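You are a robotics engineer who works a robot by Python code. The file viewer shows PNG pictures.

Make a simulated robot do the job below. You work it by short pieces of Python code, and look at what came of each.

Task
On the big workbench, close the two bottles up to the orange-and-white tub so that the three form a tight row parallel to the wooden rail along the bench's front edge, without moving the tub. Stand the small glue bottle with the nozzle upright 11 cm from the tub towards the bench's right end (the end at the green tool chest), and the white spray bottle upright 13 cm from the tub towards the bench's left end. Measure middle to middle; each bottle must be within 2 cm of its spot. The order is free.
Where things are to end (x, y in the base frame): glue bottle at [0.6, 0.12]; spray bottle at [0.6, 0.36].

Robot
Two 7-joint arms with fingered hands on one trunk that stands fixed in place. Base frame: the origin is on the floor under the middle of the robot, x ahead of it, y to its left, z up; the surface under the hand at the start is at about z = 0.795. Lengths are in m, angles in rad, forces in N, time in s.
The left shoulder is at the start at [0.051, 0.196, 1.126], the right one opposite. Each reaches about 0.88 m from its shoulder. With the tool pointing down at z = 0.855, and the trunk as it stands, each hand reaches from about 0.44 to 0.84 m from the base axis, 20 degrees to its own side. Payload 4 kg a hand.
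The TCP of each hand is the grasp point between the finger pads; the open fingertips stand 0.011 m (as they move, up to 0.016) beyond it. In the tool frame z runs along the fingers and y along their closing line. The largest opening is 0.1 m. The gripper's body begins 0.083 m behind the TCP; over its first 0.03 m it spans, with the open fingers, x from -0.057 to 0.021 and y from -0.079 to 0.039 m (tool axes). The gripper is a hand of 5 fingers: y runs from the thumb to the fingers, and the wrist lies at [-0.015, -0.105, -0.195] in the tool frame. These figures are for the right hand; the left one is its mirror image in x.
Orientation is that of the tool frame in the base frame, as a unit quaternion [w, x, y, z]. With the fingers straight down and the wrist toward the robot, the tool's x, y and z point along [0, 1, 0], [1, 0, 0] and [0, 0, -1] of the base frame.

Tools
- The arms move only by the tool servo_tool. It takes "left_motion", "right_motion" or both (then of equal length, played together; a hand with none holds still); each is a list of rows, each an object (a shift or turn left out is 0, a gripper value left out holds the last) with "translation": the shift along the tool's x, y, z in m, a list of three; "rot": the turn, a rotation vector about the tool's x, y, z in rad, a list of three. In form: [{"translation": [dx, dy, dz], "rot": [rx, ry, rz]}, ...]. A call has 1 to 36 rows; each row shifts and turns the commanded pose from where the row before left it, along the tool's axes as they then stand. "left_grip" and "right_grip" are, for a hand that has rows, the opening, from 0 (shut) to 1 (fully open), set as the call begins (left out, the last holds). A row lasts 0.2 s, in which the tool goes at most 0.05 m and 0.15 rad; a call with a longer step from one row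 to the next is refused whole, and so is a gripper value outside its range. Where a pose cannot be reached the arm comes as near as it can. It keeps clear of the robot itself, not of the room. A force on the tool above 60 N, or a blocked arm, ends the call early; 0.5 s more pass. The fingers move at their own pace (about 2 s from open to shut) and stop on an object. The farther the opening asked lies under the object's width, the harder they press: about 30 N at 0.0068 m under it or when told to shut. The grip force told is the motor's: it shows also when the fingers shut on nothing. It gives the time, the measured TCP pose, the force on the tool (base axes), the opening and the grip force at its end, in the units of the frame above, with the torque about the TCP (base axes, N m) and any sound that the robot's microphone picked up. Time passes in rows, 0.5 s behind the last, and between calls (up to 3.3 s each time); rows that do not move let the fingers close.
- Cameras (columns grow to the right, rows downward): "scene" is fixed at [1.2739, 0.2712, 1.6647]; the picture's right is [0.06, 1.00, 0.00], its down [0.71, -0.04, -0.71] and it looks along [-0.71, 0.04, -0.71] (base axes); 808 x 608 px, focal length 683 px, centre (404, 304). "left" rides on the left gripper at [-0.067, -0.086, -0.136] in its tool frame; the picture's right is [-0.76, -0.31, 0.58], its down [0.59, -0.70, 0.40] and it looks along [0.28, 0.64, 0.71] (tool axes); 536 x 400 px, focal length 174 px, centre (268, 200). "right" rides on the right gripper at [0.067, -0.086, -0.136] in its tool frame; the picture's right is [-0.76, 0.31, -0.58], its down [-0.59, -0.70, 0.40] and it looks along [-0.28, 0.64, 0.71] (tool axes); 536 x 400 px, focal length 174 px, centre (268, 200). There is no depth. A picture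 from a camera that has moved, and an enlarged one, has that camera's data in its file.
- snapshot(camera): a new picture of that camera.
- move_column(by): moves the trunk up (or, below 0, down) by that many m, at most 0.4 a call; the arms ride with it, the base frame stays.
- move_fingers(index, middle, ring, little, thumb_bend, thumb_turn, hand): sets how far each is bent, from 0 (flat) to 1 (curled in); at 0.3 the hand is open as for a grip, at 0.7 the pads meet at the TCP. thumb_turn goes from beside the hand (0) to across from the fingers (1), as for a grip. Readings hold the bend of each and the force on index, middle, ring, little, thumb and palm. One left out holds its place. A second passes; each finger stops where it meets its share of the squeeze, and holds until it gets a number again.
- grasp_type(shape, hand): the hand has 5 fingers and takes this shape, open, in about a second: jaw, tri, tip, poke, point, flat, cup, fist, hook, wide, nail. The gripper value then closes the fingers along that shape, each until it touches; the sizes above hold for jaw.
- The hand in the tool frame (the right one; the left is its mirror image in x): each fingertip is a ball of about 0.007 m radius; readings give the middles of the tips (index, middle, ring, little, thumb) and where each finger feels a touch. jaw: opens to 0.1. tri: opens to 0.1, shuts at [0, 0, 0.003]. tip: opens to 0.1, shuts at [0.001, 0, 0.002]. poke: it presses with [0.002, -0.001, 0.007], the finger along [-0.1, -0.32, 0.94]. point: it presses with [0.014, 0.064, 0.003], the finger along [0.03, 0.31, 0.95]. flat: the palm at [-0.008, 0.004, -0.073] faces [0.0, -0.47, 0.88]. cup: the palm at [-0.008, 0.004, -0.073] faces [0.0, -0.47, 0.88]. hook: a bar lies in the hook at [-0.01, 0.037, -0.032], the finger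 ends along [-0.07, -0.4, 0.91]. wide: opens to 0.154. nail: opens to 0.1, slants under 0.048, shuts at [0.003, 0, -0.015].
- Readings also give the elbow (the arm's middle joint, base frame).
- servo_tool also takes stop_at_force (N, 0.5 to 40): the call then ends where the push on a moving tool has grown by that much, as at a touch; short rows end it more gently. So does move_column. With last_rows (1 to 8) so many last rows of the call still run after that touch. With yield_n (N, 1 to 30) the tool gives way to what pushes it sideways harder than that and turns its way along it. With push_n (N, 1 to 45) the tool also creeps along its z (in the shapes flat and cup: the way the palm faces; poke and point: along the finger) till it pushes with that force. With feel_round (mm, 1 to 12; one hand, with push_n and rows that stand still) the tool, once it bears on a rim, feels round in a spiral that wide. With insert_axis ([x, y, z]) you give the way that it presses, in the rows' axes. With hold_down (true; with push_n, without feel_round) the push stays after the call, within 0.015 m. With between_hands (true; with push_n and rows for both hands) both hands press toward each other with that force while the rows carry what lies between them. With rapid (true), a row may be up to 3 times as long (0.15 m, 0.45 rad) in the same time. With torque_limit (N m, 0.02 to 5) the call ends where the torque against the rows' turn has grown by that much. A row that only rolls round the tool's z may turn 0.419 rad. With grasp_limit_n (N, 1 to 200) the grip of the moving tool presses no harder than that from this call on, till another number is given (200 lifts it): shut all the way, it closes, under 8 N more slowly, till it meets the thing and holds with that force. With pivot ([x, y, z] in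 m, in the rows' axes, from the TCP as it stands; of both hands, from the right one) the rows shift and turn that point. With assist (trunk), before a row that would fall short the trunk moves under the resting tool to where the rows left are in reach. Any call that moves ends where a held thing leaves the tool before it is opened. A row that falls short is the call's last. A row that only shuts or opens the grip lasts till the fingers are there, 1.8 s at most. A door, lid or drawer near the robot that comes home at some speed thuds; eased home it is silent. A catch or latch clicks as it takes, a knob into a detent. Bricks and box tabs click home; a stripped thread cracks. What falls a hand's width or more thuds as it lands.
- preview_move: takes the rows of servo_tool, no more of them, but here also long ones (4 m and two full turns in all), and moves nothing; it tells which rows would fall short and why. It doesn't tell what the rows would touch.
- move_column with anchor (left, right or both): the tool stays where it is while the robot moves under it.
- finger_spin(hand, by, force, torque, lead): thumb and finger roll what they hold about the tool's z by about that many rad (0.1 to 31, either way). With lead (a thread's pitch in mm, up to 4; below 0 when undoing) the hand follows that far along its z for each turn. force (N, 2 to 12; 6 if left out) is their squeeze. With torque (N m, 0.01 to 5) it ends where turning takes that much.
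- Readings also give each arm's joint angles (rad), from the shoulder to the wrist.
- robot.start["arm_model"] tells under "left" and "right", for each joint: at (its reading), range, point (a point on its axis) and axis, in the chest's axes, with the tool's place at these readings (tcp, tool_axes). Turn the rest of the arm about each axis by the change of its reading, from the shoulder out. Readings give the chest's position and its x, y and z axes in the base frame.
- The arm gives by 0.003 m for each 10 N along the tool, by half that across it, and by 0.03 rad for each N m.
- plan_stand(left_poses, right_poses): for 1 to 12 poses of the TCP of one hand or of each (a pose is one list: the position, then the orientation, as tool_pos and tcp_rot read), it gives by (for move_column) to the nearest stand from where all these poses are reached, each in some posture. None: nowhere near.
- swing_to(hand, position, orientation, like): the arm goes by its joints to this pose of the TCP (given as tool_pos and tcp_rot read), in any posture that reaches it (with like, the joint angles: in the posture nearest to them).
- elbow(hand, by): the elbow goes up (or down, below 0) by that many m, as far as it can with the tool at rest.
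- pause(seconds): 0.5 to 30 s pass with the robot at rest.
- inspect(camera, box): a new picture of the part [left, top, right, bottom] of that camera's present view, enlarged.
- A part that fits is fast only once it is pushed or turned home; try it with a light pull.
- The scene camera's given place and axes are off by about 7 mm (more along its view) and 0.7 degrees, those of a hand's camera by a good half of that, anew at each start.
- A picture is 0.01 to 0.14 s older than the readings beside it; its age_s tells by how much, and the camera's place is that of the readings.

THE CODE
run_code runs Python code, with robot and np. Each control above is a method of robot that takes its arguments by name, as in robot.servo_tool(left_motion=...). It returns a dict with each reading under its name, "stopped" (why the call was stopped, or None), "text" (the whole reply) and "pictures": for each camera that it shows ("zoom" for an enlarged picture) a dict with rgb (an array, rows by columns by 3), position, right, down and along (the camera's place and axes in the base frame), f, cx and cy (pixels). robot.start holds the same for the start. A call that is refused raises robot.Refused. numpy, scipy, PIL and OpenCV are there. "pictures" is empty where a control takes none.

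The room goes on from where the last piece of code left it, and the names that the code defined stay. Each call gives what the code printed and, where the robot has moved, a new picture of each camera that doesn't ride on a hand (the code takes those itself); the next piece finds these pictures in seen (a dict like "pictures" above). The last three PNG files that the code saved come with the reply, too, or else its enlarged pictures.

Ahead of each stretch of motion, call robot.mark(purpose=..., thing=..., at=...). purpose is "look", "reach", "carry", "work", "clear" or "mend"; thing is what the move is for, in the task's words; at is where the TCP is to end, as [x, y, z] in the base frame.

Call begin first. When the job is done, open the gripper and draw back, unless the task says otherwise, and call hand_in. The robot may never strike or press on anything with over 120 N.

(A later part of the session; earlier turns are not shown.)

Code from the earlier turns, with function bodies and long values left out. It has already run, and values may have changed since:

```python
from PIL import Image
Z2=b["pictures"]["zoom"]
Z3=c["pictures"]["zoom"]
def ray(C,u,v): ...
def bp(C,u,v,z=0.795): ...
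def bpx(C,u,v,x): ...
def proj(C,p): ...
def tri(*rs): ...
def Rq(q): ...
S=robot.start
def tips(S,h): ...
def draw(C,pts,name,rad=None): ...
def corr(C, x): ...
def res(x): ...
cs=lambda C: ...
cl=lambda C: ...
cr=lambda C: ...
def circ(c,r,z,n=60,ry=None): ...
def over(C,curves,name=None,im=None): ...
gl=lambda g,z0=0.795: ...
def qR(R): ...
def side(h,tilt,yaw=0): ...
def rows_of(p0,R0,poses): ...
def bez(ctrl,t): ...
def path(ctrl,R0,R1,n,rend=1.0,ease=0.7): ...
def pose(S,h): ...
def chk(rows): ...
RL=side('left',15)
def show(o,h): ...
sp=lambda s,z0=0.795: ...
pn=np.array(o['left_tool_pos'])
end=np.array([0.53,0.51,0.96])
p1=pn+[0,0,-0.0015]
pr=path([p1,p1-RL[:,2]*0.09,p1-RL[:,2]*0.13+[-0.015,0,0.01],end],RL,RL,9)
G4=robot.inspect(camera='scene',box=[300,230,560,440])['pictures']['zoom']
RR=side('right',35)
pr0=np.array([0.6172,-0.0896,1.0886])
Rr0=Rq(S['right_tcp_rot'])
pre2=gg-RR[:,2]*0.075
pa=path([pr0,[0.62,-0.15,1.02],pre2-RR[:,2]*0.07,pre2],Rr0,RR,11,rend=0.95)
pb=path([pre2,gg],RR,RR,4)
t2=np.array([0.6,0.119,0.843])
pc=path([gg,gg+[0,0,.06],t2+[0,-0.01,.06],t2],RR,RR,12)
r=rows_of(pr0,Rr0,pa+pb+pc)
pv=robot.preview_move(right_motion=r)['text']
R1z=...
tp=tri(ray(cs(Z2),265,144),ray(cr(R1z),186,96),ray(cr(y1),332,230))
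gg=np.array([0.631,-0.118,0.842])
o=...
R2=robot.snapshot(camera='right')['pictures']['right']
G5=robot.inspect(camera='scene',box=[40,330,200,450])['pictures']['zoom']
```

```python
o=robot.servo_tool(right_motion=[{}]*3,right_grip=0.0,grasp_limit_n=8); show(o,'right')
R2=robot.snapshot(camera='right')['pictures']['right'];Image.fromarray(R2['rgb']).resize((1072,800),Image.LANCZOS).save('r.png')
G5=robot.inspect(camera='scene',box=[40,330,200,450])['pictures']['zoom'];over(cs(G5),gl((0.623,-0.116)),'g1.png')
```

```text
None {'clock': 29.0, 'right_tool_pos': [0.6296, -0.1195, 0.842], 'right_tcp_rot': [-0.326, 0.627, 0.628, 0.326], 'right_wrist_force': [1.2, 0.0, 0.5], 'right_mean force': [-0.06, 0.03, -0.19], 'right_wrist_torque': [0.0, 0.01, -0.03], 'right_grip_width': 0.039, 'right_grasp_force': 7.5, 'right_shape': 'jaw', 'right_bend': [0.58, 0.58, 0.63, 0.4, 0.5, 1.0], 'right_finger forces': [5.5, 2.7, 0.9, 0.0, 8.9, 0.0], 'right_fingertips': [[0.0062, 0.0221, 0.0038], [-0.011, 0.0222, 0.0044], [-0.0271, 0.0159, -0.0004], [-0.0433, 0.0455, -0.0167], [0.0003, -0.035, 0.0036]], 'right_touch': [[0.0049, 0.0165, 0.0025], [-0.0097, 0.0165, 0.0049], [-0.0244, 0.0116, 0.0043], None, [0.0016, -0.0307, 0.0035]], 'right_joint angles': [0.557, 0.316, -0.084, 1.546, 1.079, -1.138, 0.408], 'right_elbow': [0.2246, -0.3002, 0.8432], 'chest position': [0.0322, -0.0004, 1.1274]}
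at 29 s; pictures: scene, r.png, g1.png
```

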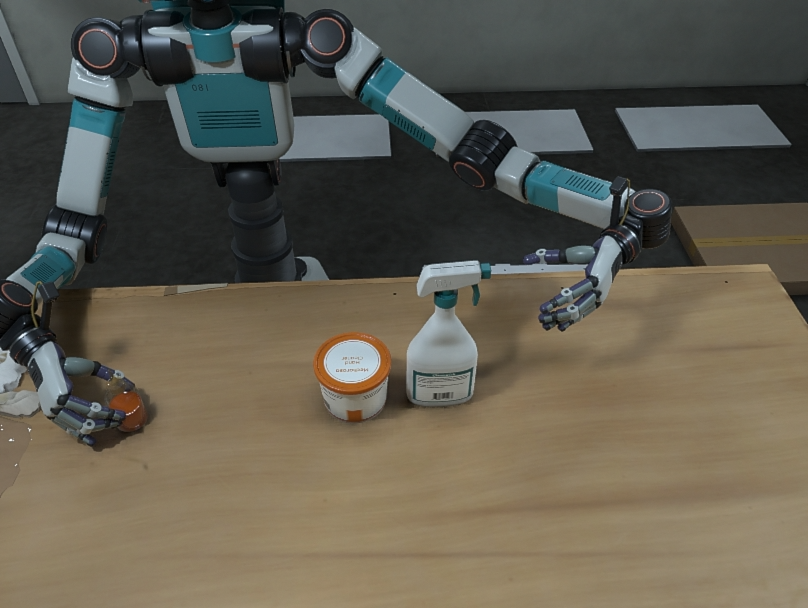

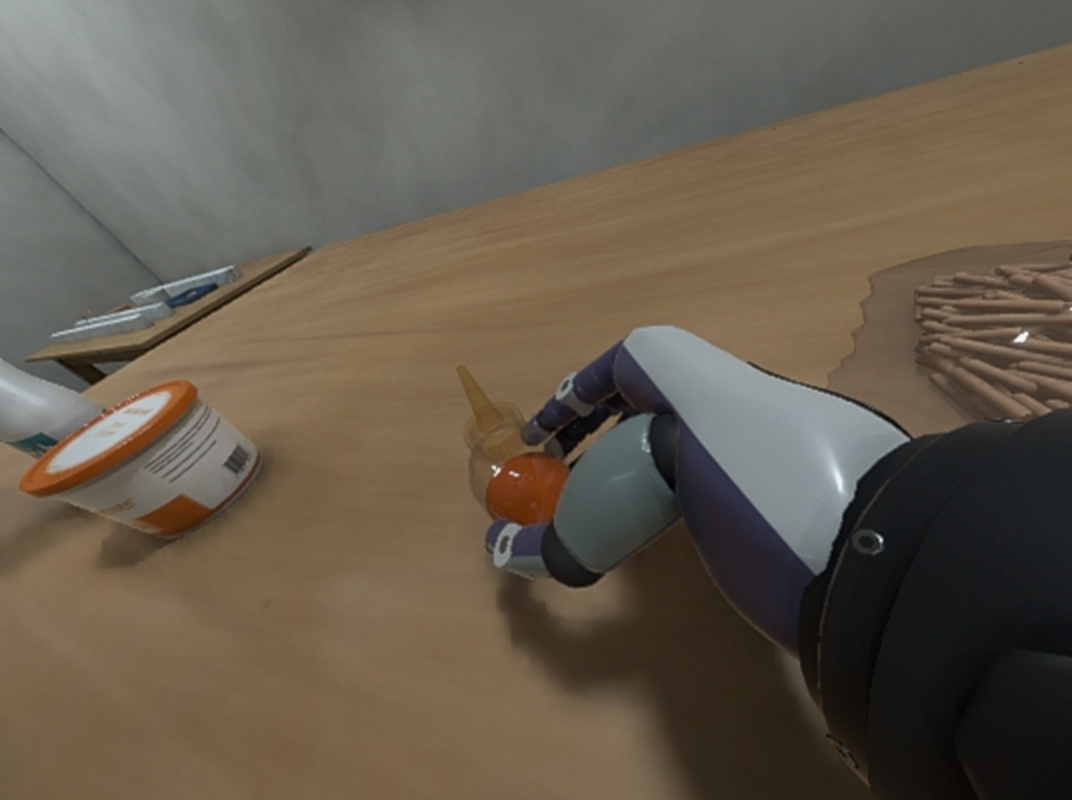

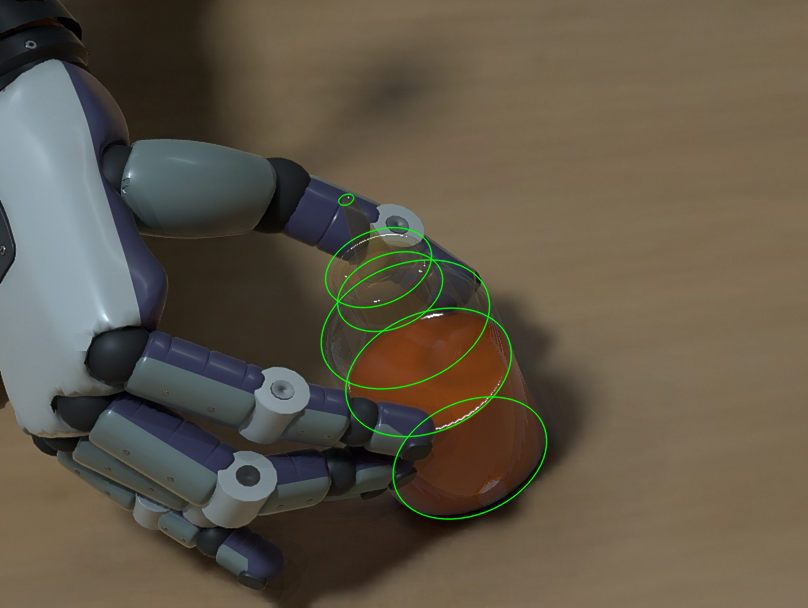

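```python
t2=np.array([0.606,0.116,0.842]); ab2=t2+[0,0,0.010]
robot.mark(purpose='carry',thing='small glue bottle',at=t2.tolist())
pc=path([gg,gg+[0,0,.065],t2+[0,-0.02,.07],ab2],RR,RR,14,ease=0.8)
r=rows_of(gg,RR,pc);chk(r)
o=robot.servo_tool(right_motion=r); show(o,'right')
R3=robot.snapshot(camera='right')['pictures']['right'];Image.fromarray(R3['rgb']).resize((1072,800),Image.LANCZOS).save('r.png')
G6=robot.inspect(camera='scene',box=[200,310,400,450])['pictures']['zoom'];over(cs(G6),gl((0.6,0.12),0.805),'g1.png')
```

```text
rows 14 max step 0.0269 0.0
None {'clock': 32.1, 'right_tool_pos': [0.6065, 0.1151, 0.8513], 'right_tcp_rot': [-0.325, 0.628, 0.627, 0.327], 'right_wrist_force': [0.1, -0.5, -0.5], 'right_wrist_torque': [0.02, -0.03, -0.02], 'right_grip_width': 0.039, 'right_grasp_force': 7.7, 'right_shape': 'jaw', 'right_bend': [0.59, 0.58, 0.63, 0.4, 0.5, 1.0], 'right_finger forces': [5.4, 2.7, 1.0, 0.0, 8.7, 0.1], 'right_fingertips': [[0.0065, 0.0209, 0.0037], [-0.011, 0.0222, 0.0044], [-0.0278, 0.0159, 0.0014], [-0.0433, 0.0455, -0.0167], [0.0003, -0.035, 0.0036]], 'right_touch': [[0.0048, 0.0166, 0.0028], [-0.01, 0.0166, 0.0054], [-0.0247, 0.012, 0.004], None, [0.0006, -0.0296, 0.0035]], 'right_joint angles': [0.724, 0.218, -0.71, 1.606, 0.66, -0.84, 1.086], 'right_elbow': [0.2686, -0.2523, 0.8636], 'chest position': [0.0322, -0.0003, 1.1279]}
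at 32 s; pictures: scene, r.png, g1.png
```

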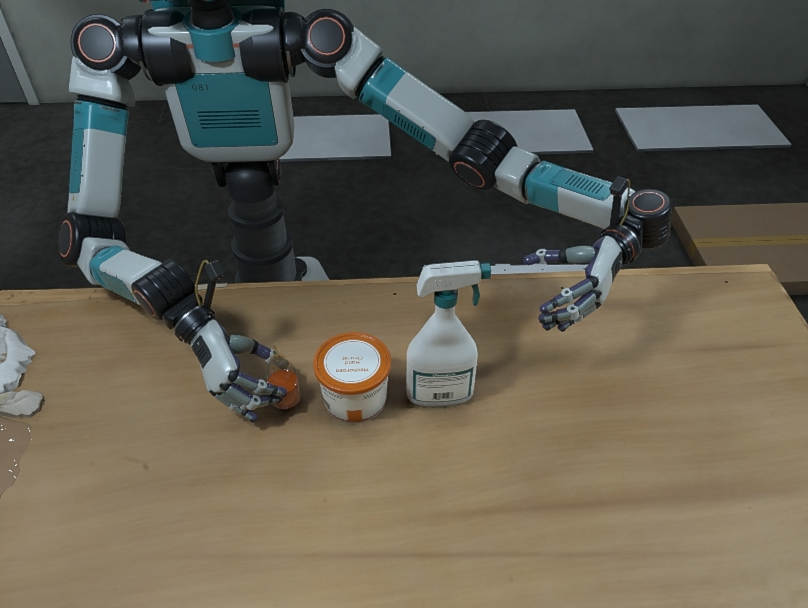

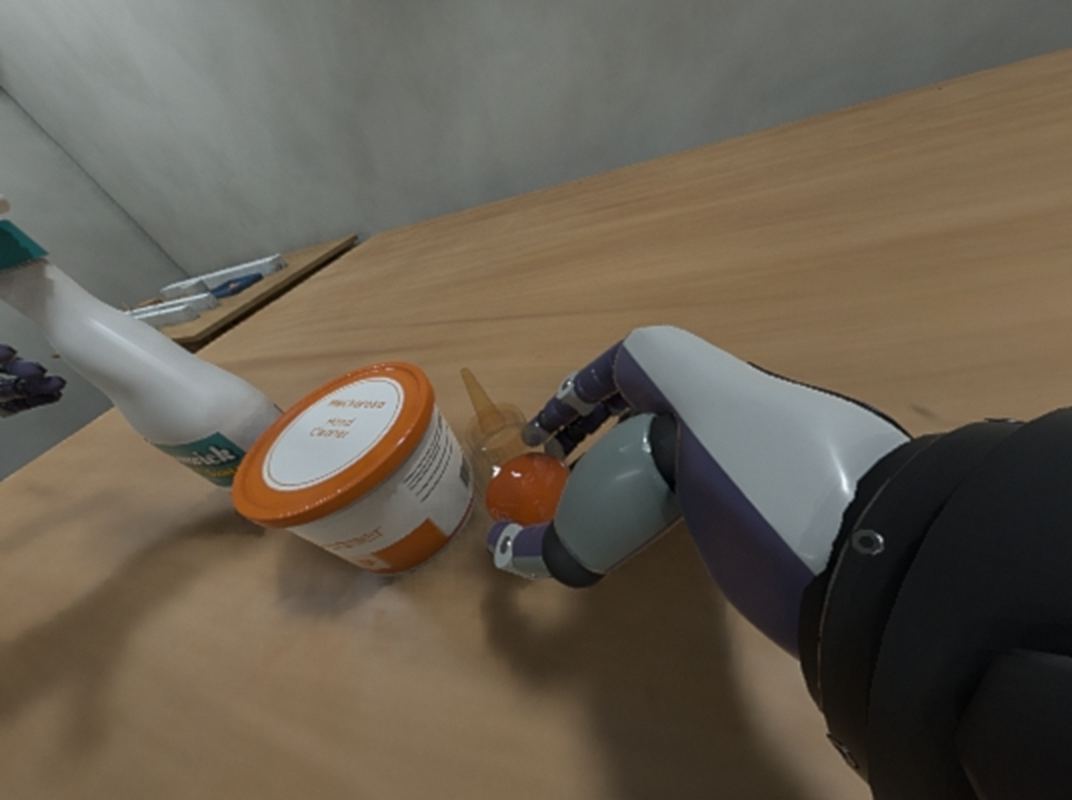

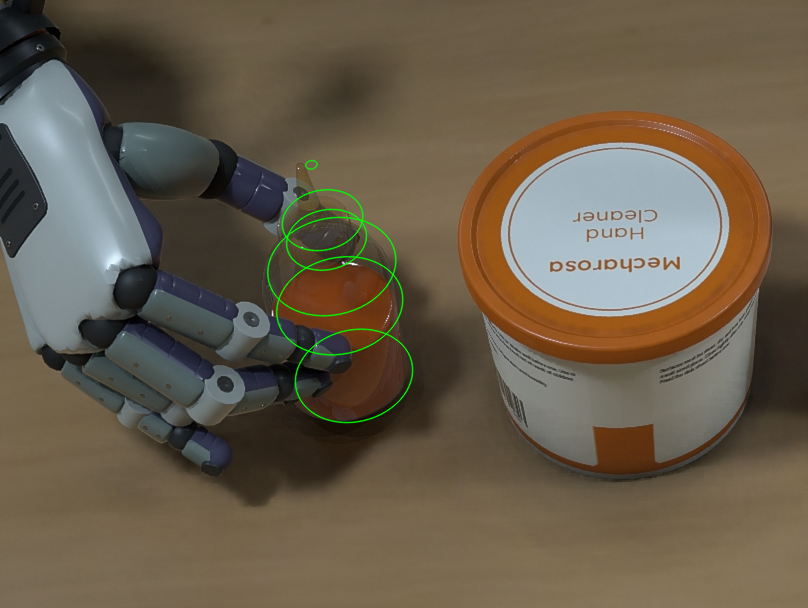

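```python
dn=[(ab2+[0,0.001,-0.003*i],RR) for i in range(1,6)]
o=robot.servo_tool(right_motion=rows_of(ab2,RR,dn),stop_at_force=2.5); show(o,'right')
G6=robot.inspect(camera='scene',box=[200,310,400,450])['pictures']['zoom'];over(cs(G6),gl((0.6,0.12),0.795),'g1.png')
```

```text
stopped in row 5 (right hand): the force on the tool changed by as much as was asked; the commanded pose now lies on the row's line, as far along as the tool got {'clock': 33.7, 'right_tool_pos': [0.6054, 0.1154, 0.8423], 'right_tcp_rot': [-0.326, 0.628, 0.627, 0.326], 'right_wrist_force': [0.5, 0.2, 0.0], 'right_wrist_torque': [-0.01, 0.01, -0.01], 'right_grip_width': 0.0391, 'right_grasp_force': 8.0, 'right_shape': 'jaw', 'right_bend': [0.59, 0.59, 0.63, 0.4, 0.5, 1.0], 'right_finger forces': [5.3, 2.6, 1.1, 0.0, 8.8, 0.0], 'right_fingertips': [[0.0065, 0.0209, 0.0037], [-0.011, 0.0222, 0.0044], [-0.0265, 0.0157, 0.0001], [-0.0433, 0.0455, -0.0167], [0.0003, -0.035, 0.0036]], 'right_touch': [[0.0049, 0.016, 0.0032], [-0.0097, 0.0166, 0.0053], [-0.0251, 0.0122, 0.0031], None, [0.0023, -0.0295, 0.0047]], 'right_joint angles': [0.714, 0.215, -0.712, 1.588, 0.66, -0.82, 1.073], 'right_elbow': [0.2646, -0.2515, 0.8597], 'chest position': [0.032, -0.0003, 1.1278]}
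at 34 s; pictures: scene, g1.png
```

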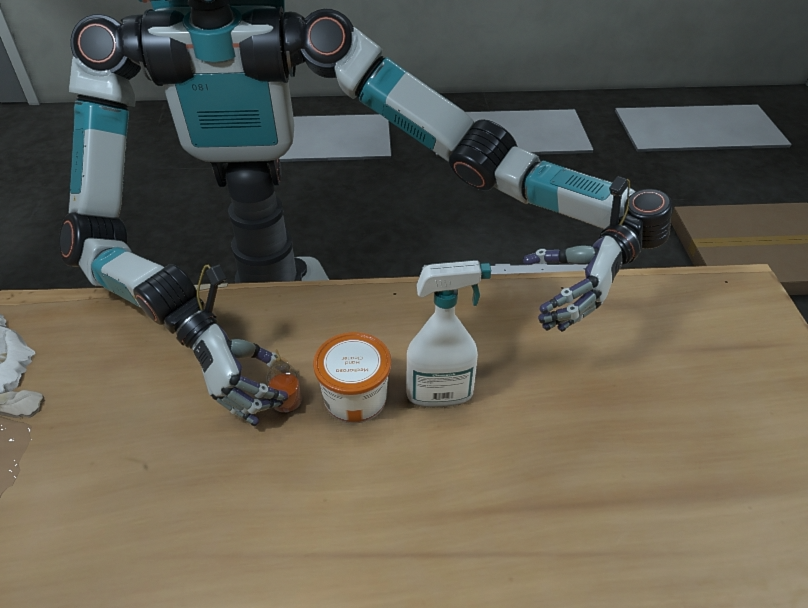

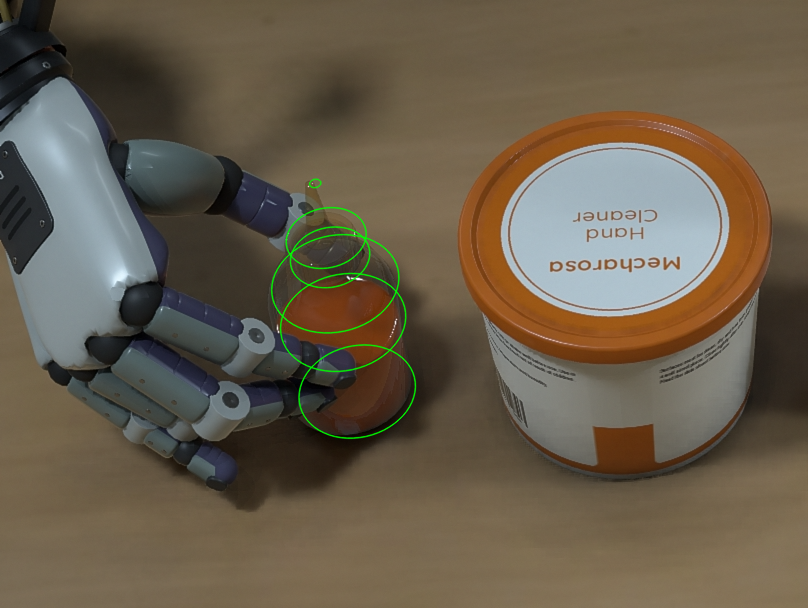

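```python
pn=np.array(o['right_tool_pos']); end2=np.array([0.57,-0.04,0.98])
robot.mark(purpose='clear',thing='small glue bottle',at=end2.tolist())
o=robot.servo_tool(right_motion=[{}]*4,right_grip=1.0); show(o,'right')
pr=path([pn,pn-RR[:,2]*0.08,pn-RR[:,2]*0.14,end2],RR,RR,9)
r=rows_of(pn,RR,pr);chk(r);pv=robot.preview_move(right_motion=r)['text'];print(pv)
if o['right_grip_width']>0.08 and pv.startswith('every'):
    o=robot.servo_tool(right_motion=r); show(o,'right')
F=robot.inspect(camera='scene',box=[240,245,510,447])['pictures']['zoom']
over(cs(F),gl((0.6,0.12))+sp((0.6,0.36)),'f.png')
F2=robot.inspect(camera='scene',box=[240,335,400,455])['pictures']['zoom'];Image.fromarray(F2['rgb']).save('f2.png')
RF=robot.snapshot(camera='right')['pictures']['right'];Image.fromarray(RF['rgb']).resize((1072,800),Image.LANCZOS).save('r.png')
```

```text
None {'clock': 36.2, 'right_tool_pos': [0.6053, 0.116, 0.8415], 'right_tcp_rot': [-0.326, 0.628, 0.627, 0.326], 'right_wrist_force': [-0.5, -0.3, 0.3], 'right_mean force': [0.03, 0.01, 0.04], 'right_wrist_torque': [0.02, -0.02, 0.0], 'right_grip_width': 0.0997, 'right_grasp_force': 0.1, 'right_shape': 'jaw', 'right_bend': [0.3, 0.3, 0.3, 0.3, 0.28, 0.98], 'right_finger forces': [0.1, 0.0, 0.0, 0.0, 0.1, 0.0], 'right_fingertips': [[0.0059, 0.055, 0.0], [-0.011, 0.0576, 0.0042], [-0.0276, 0.0565, 0.0002], [-0.0447, 0.0544, -0.0216], [-0.0004, -0.0574, 0.0031]], 'right_joint angles': [0.712, 0.215, -0.714, 1.59, 0.658, -0.819, 1.073], 'right_elbow': [0.2646, -0.2515, 0.8597], 'chest position': [0.0321, -0.0003, 1.1279]}
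rows 9 max step 0.032 0.0
every row is in reach
right fingertips at the last pose, as now bent (base frame): [[0.626, -0.036, 0.985], [0.628, -0.042, 0.969], [0.628, -0.055, 0.957], [0.625, -0.082, 0.956], [0.513, -0.037, 0.978]]
None {'clock': 38.4, 'right_tool_pos': [0.5723, -0.039, 0.9774], 'right_tcp_rot': [-0.325, 0.627, 0.628, 0.328], 'right_wrist_force': [0.1, 0.1, -0.1], 'right_wrist_torque': [-0.01, -0.01, 0.0], 'right_grip_width': 0.0998, 'right_grasp_force': 0.0, 'right_shape': 'jaw', 'right_bend': [0.3, 0.3, 0.3, 0.3, 0.28, 0.98], 'right_finger forces': [0.0, 0.0, 0.1, 0.0, 0.1, 0.0], 'right_fingertips': [[0.0062, 0.0564, -0.0002], [-0.011, 0.0576, 0.0042], [-0.0276, 0.0565, 0.0002], [-0.0447, 0.0544, -0.0216], [-0.0004, -0.0574, 0.0031]], 'right_joint angles': [0.763, 0.583, -0.471, 1.967, 1.018, -1.091, 1.11], 'right_elbow': [0.2529, -0.3719, 0.9093], 'chest position': [0.032, -0.0005, 1.1279]}
at 38 s; pictures: scene, f.png, f2.png, r.png
```

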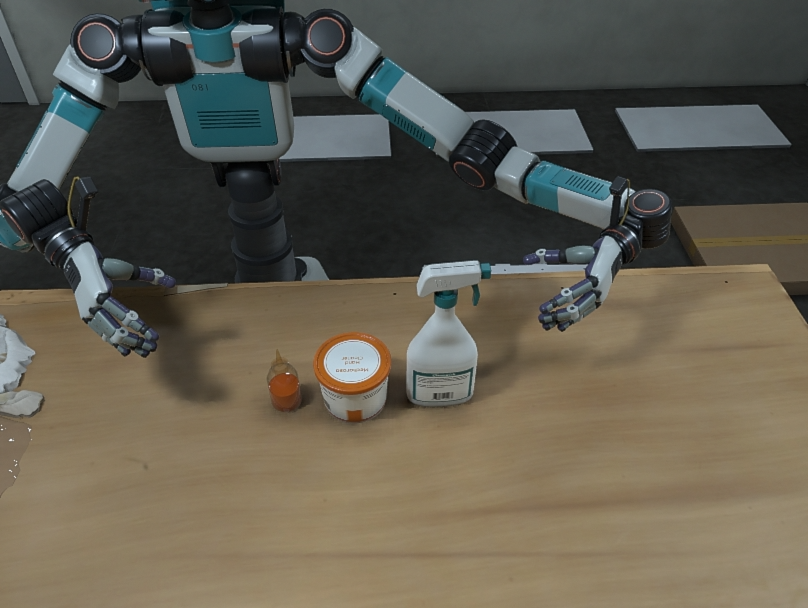

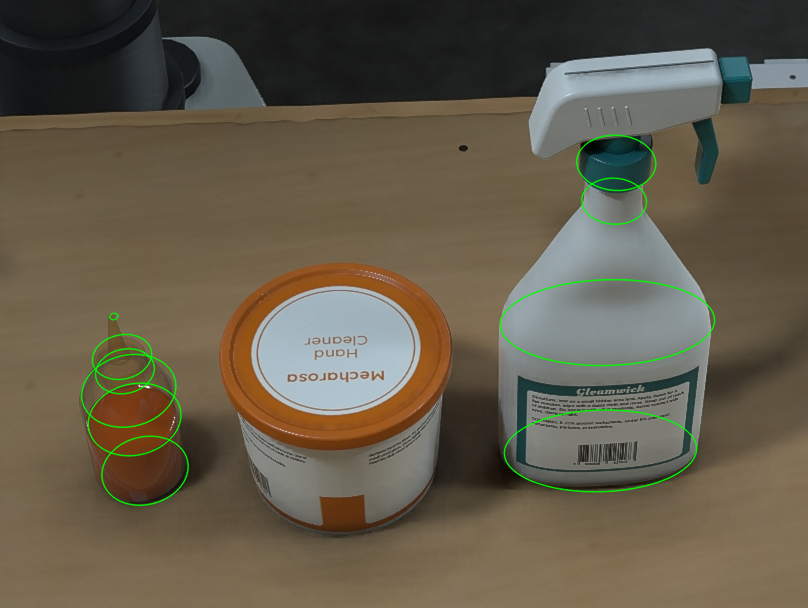

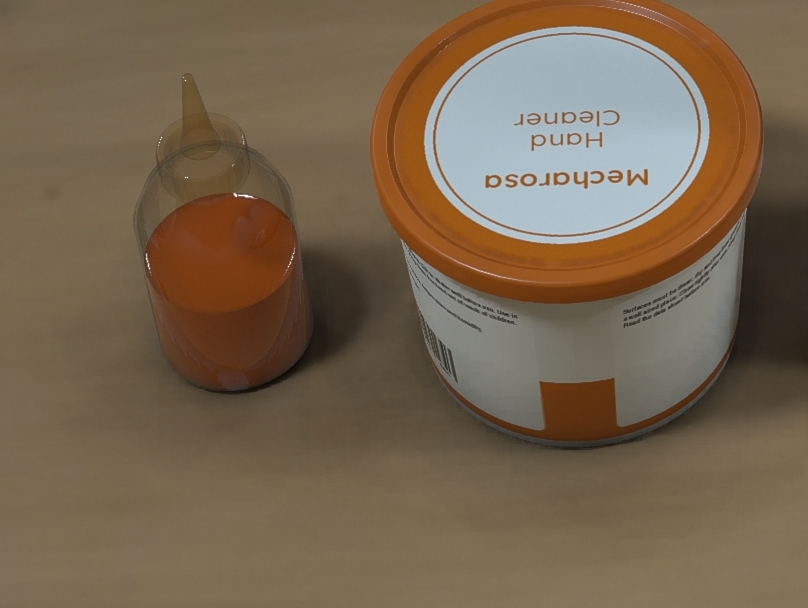

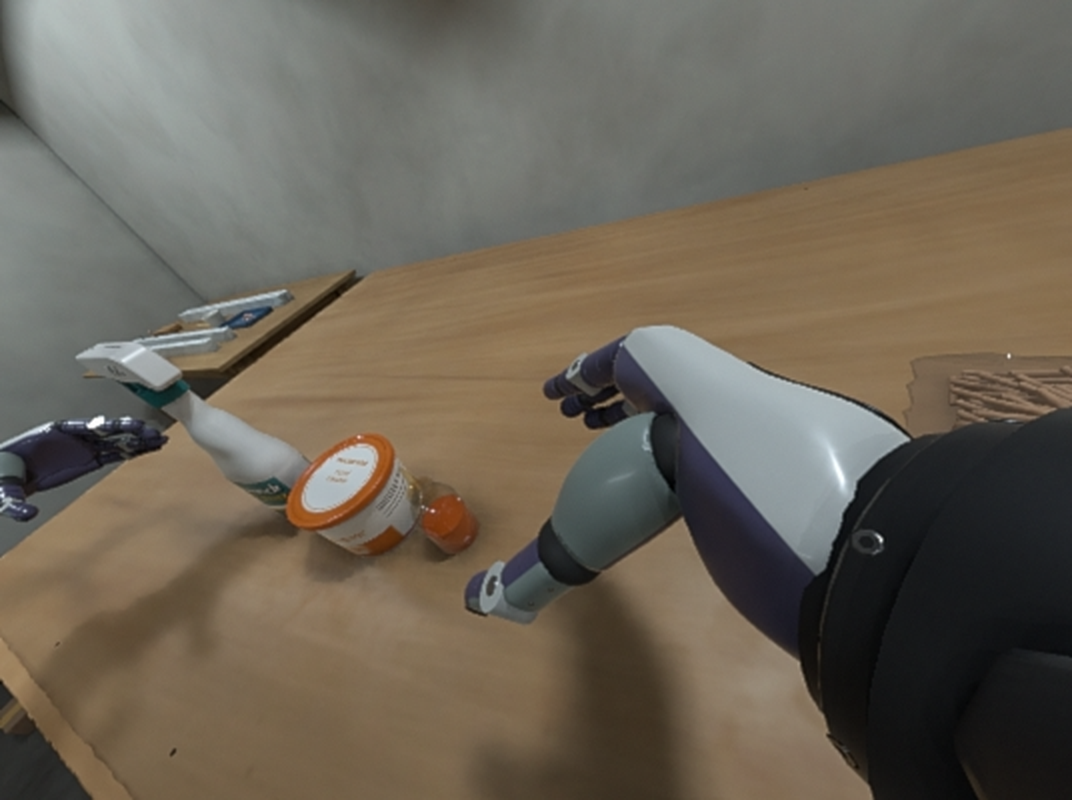

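```python
G=bp(cs(F2),187,77,0.9175);T=bp(cs(F2),567,134,0.886);T0=bp(cs(Z3),363,217,0.886);B=bp(cs(F),601,488)-[0.028,0,0]
print('glue',G,'tub',T,'tub before',T0,'spray',B,np.linalg.norm((G-T)[:2]),np.linalg.norm((B-T)[:2]))
```

```text
glue [0.5986 0.1185 0.9175] tub [0.5992 0.2255 0.886 ] tub before [0.5986 0.2255 0.886 ] spray [0.5954 0.3584 0.795 ] 0.10706896141341529 0.13295244751942312
at 38 s; pictures: none, as the robot has not moved
```

Request:
hand_in()

```text
Handed in.
```

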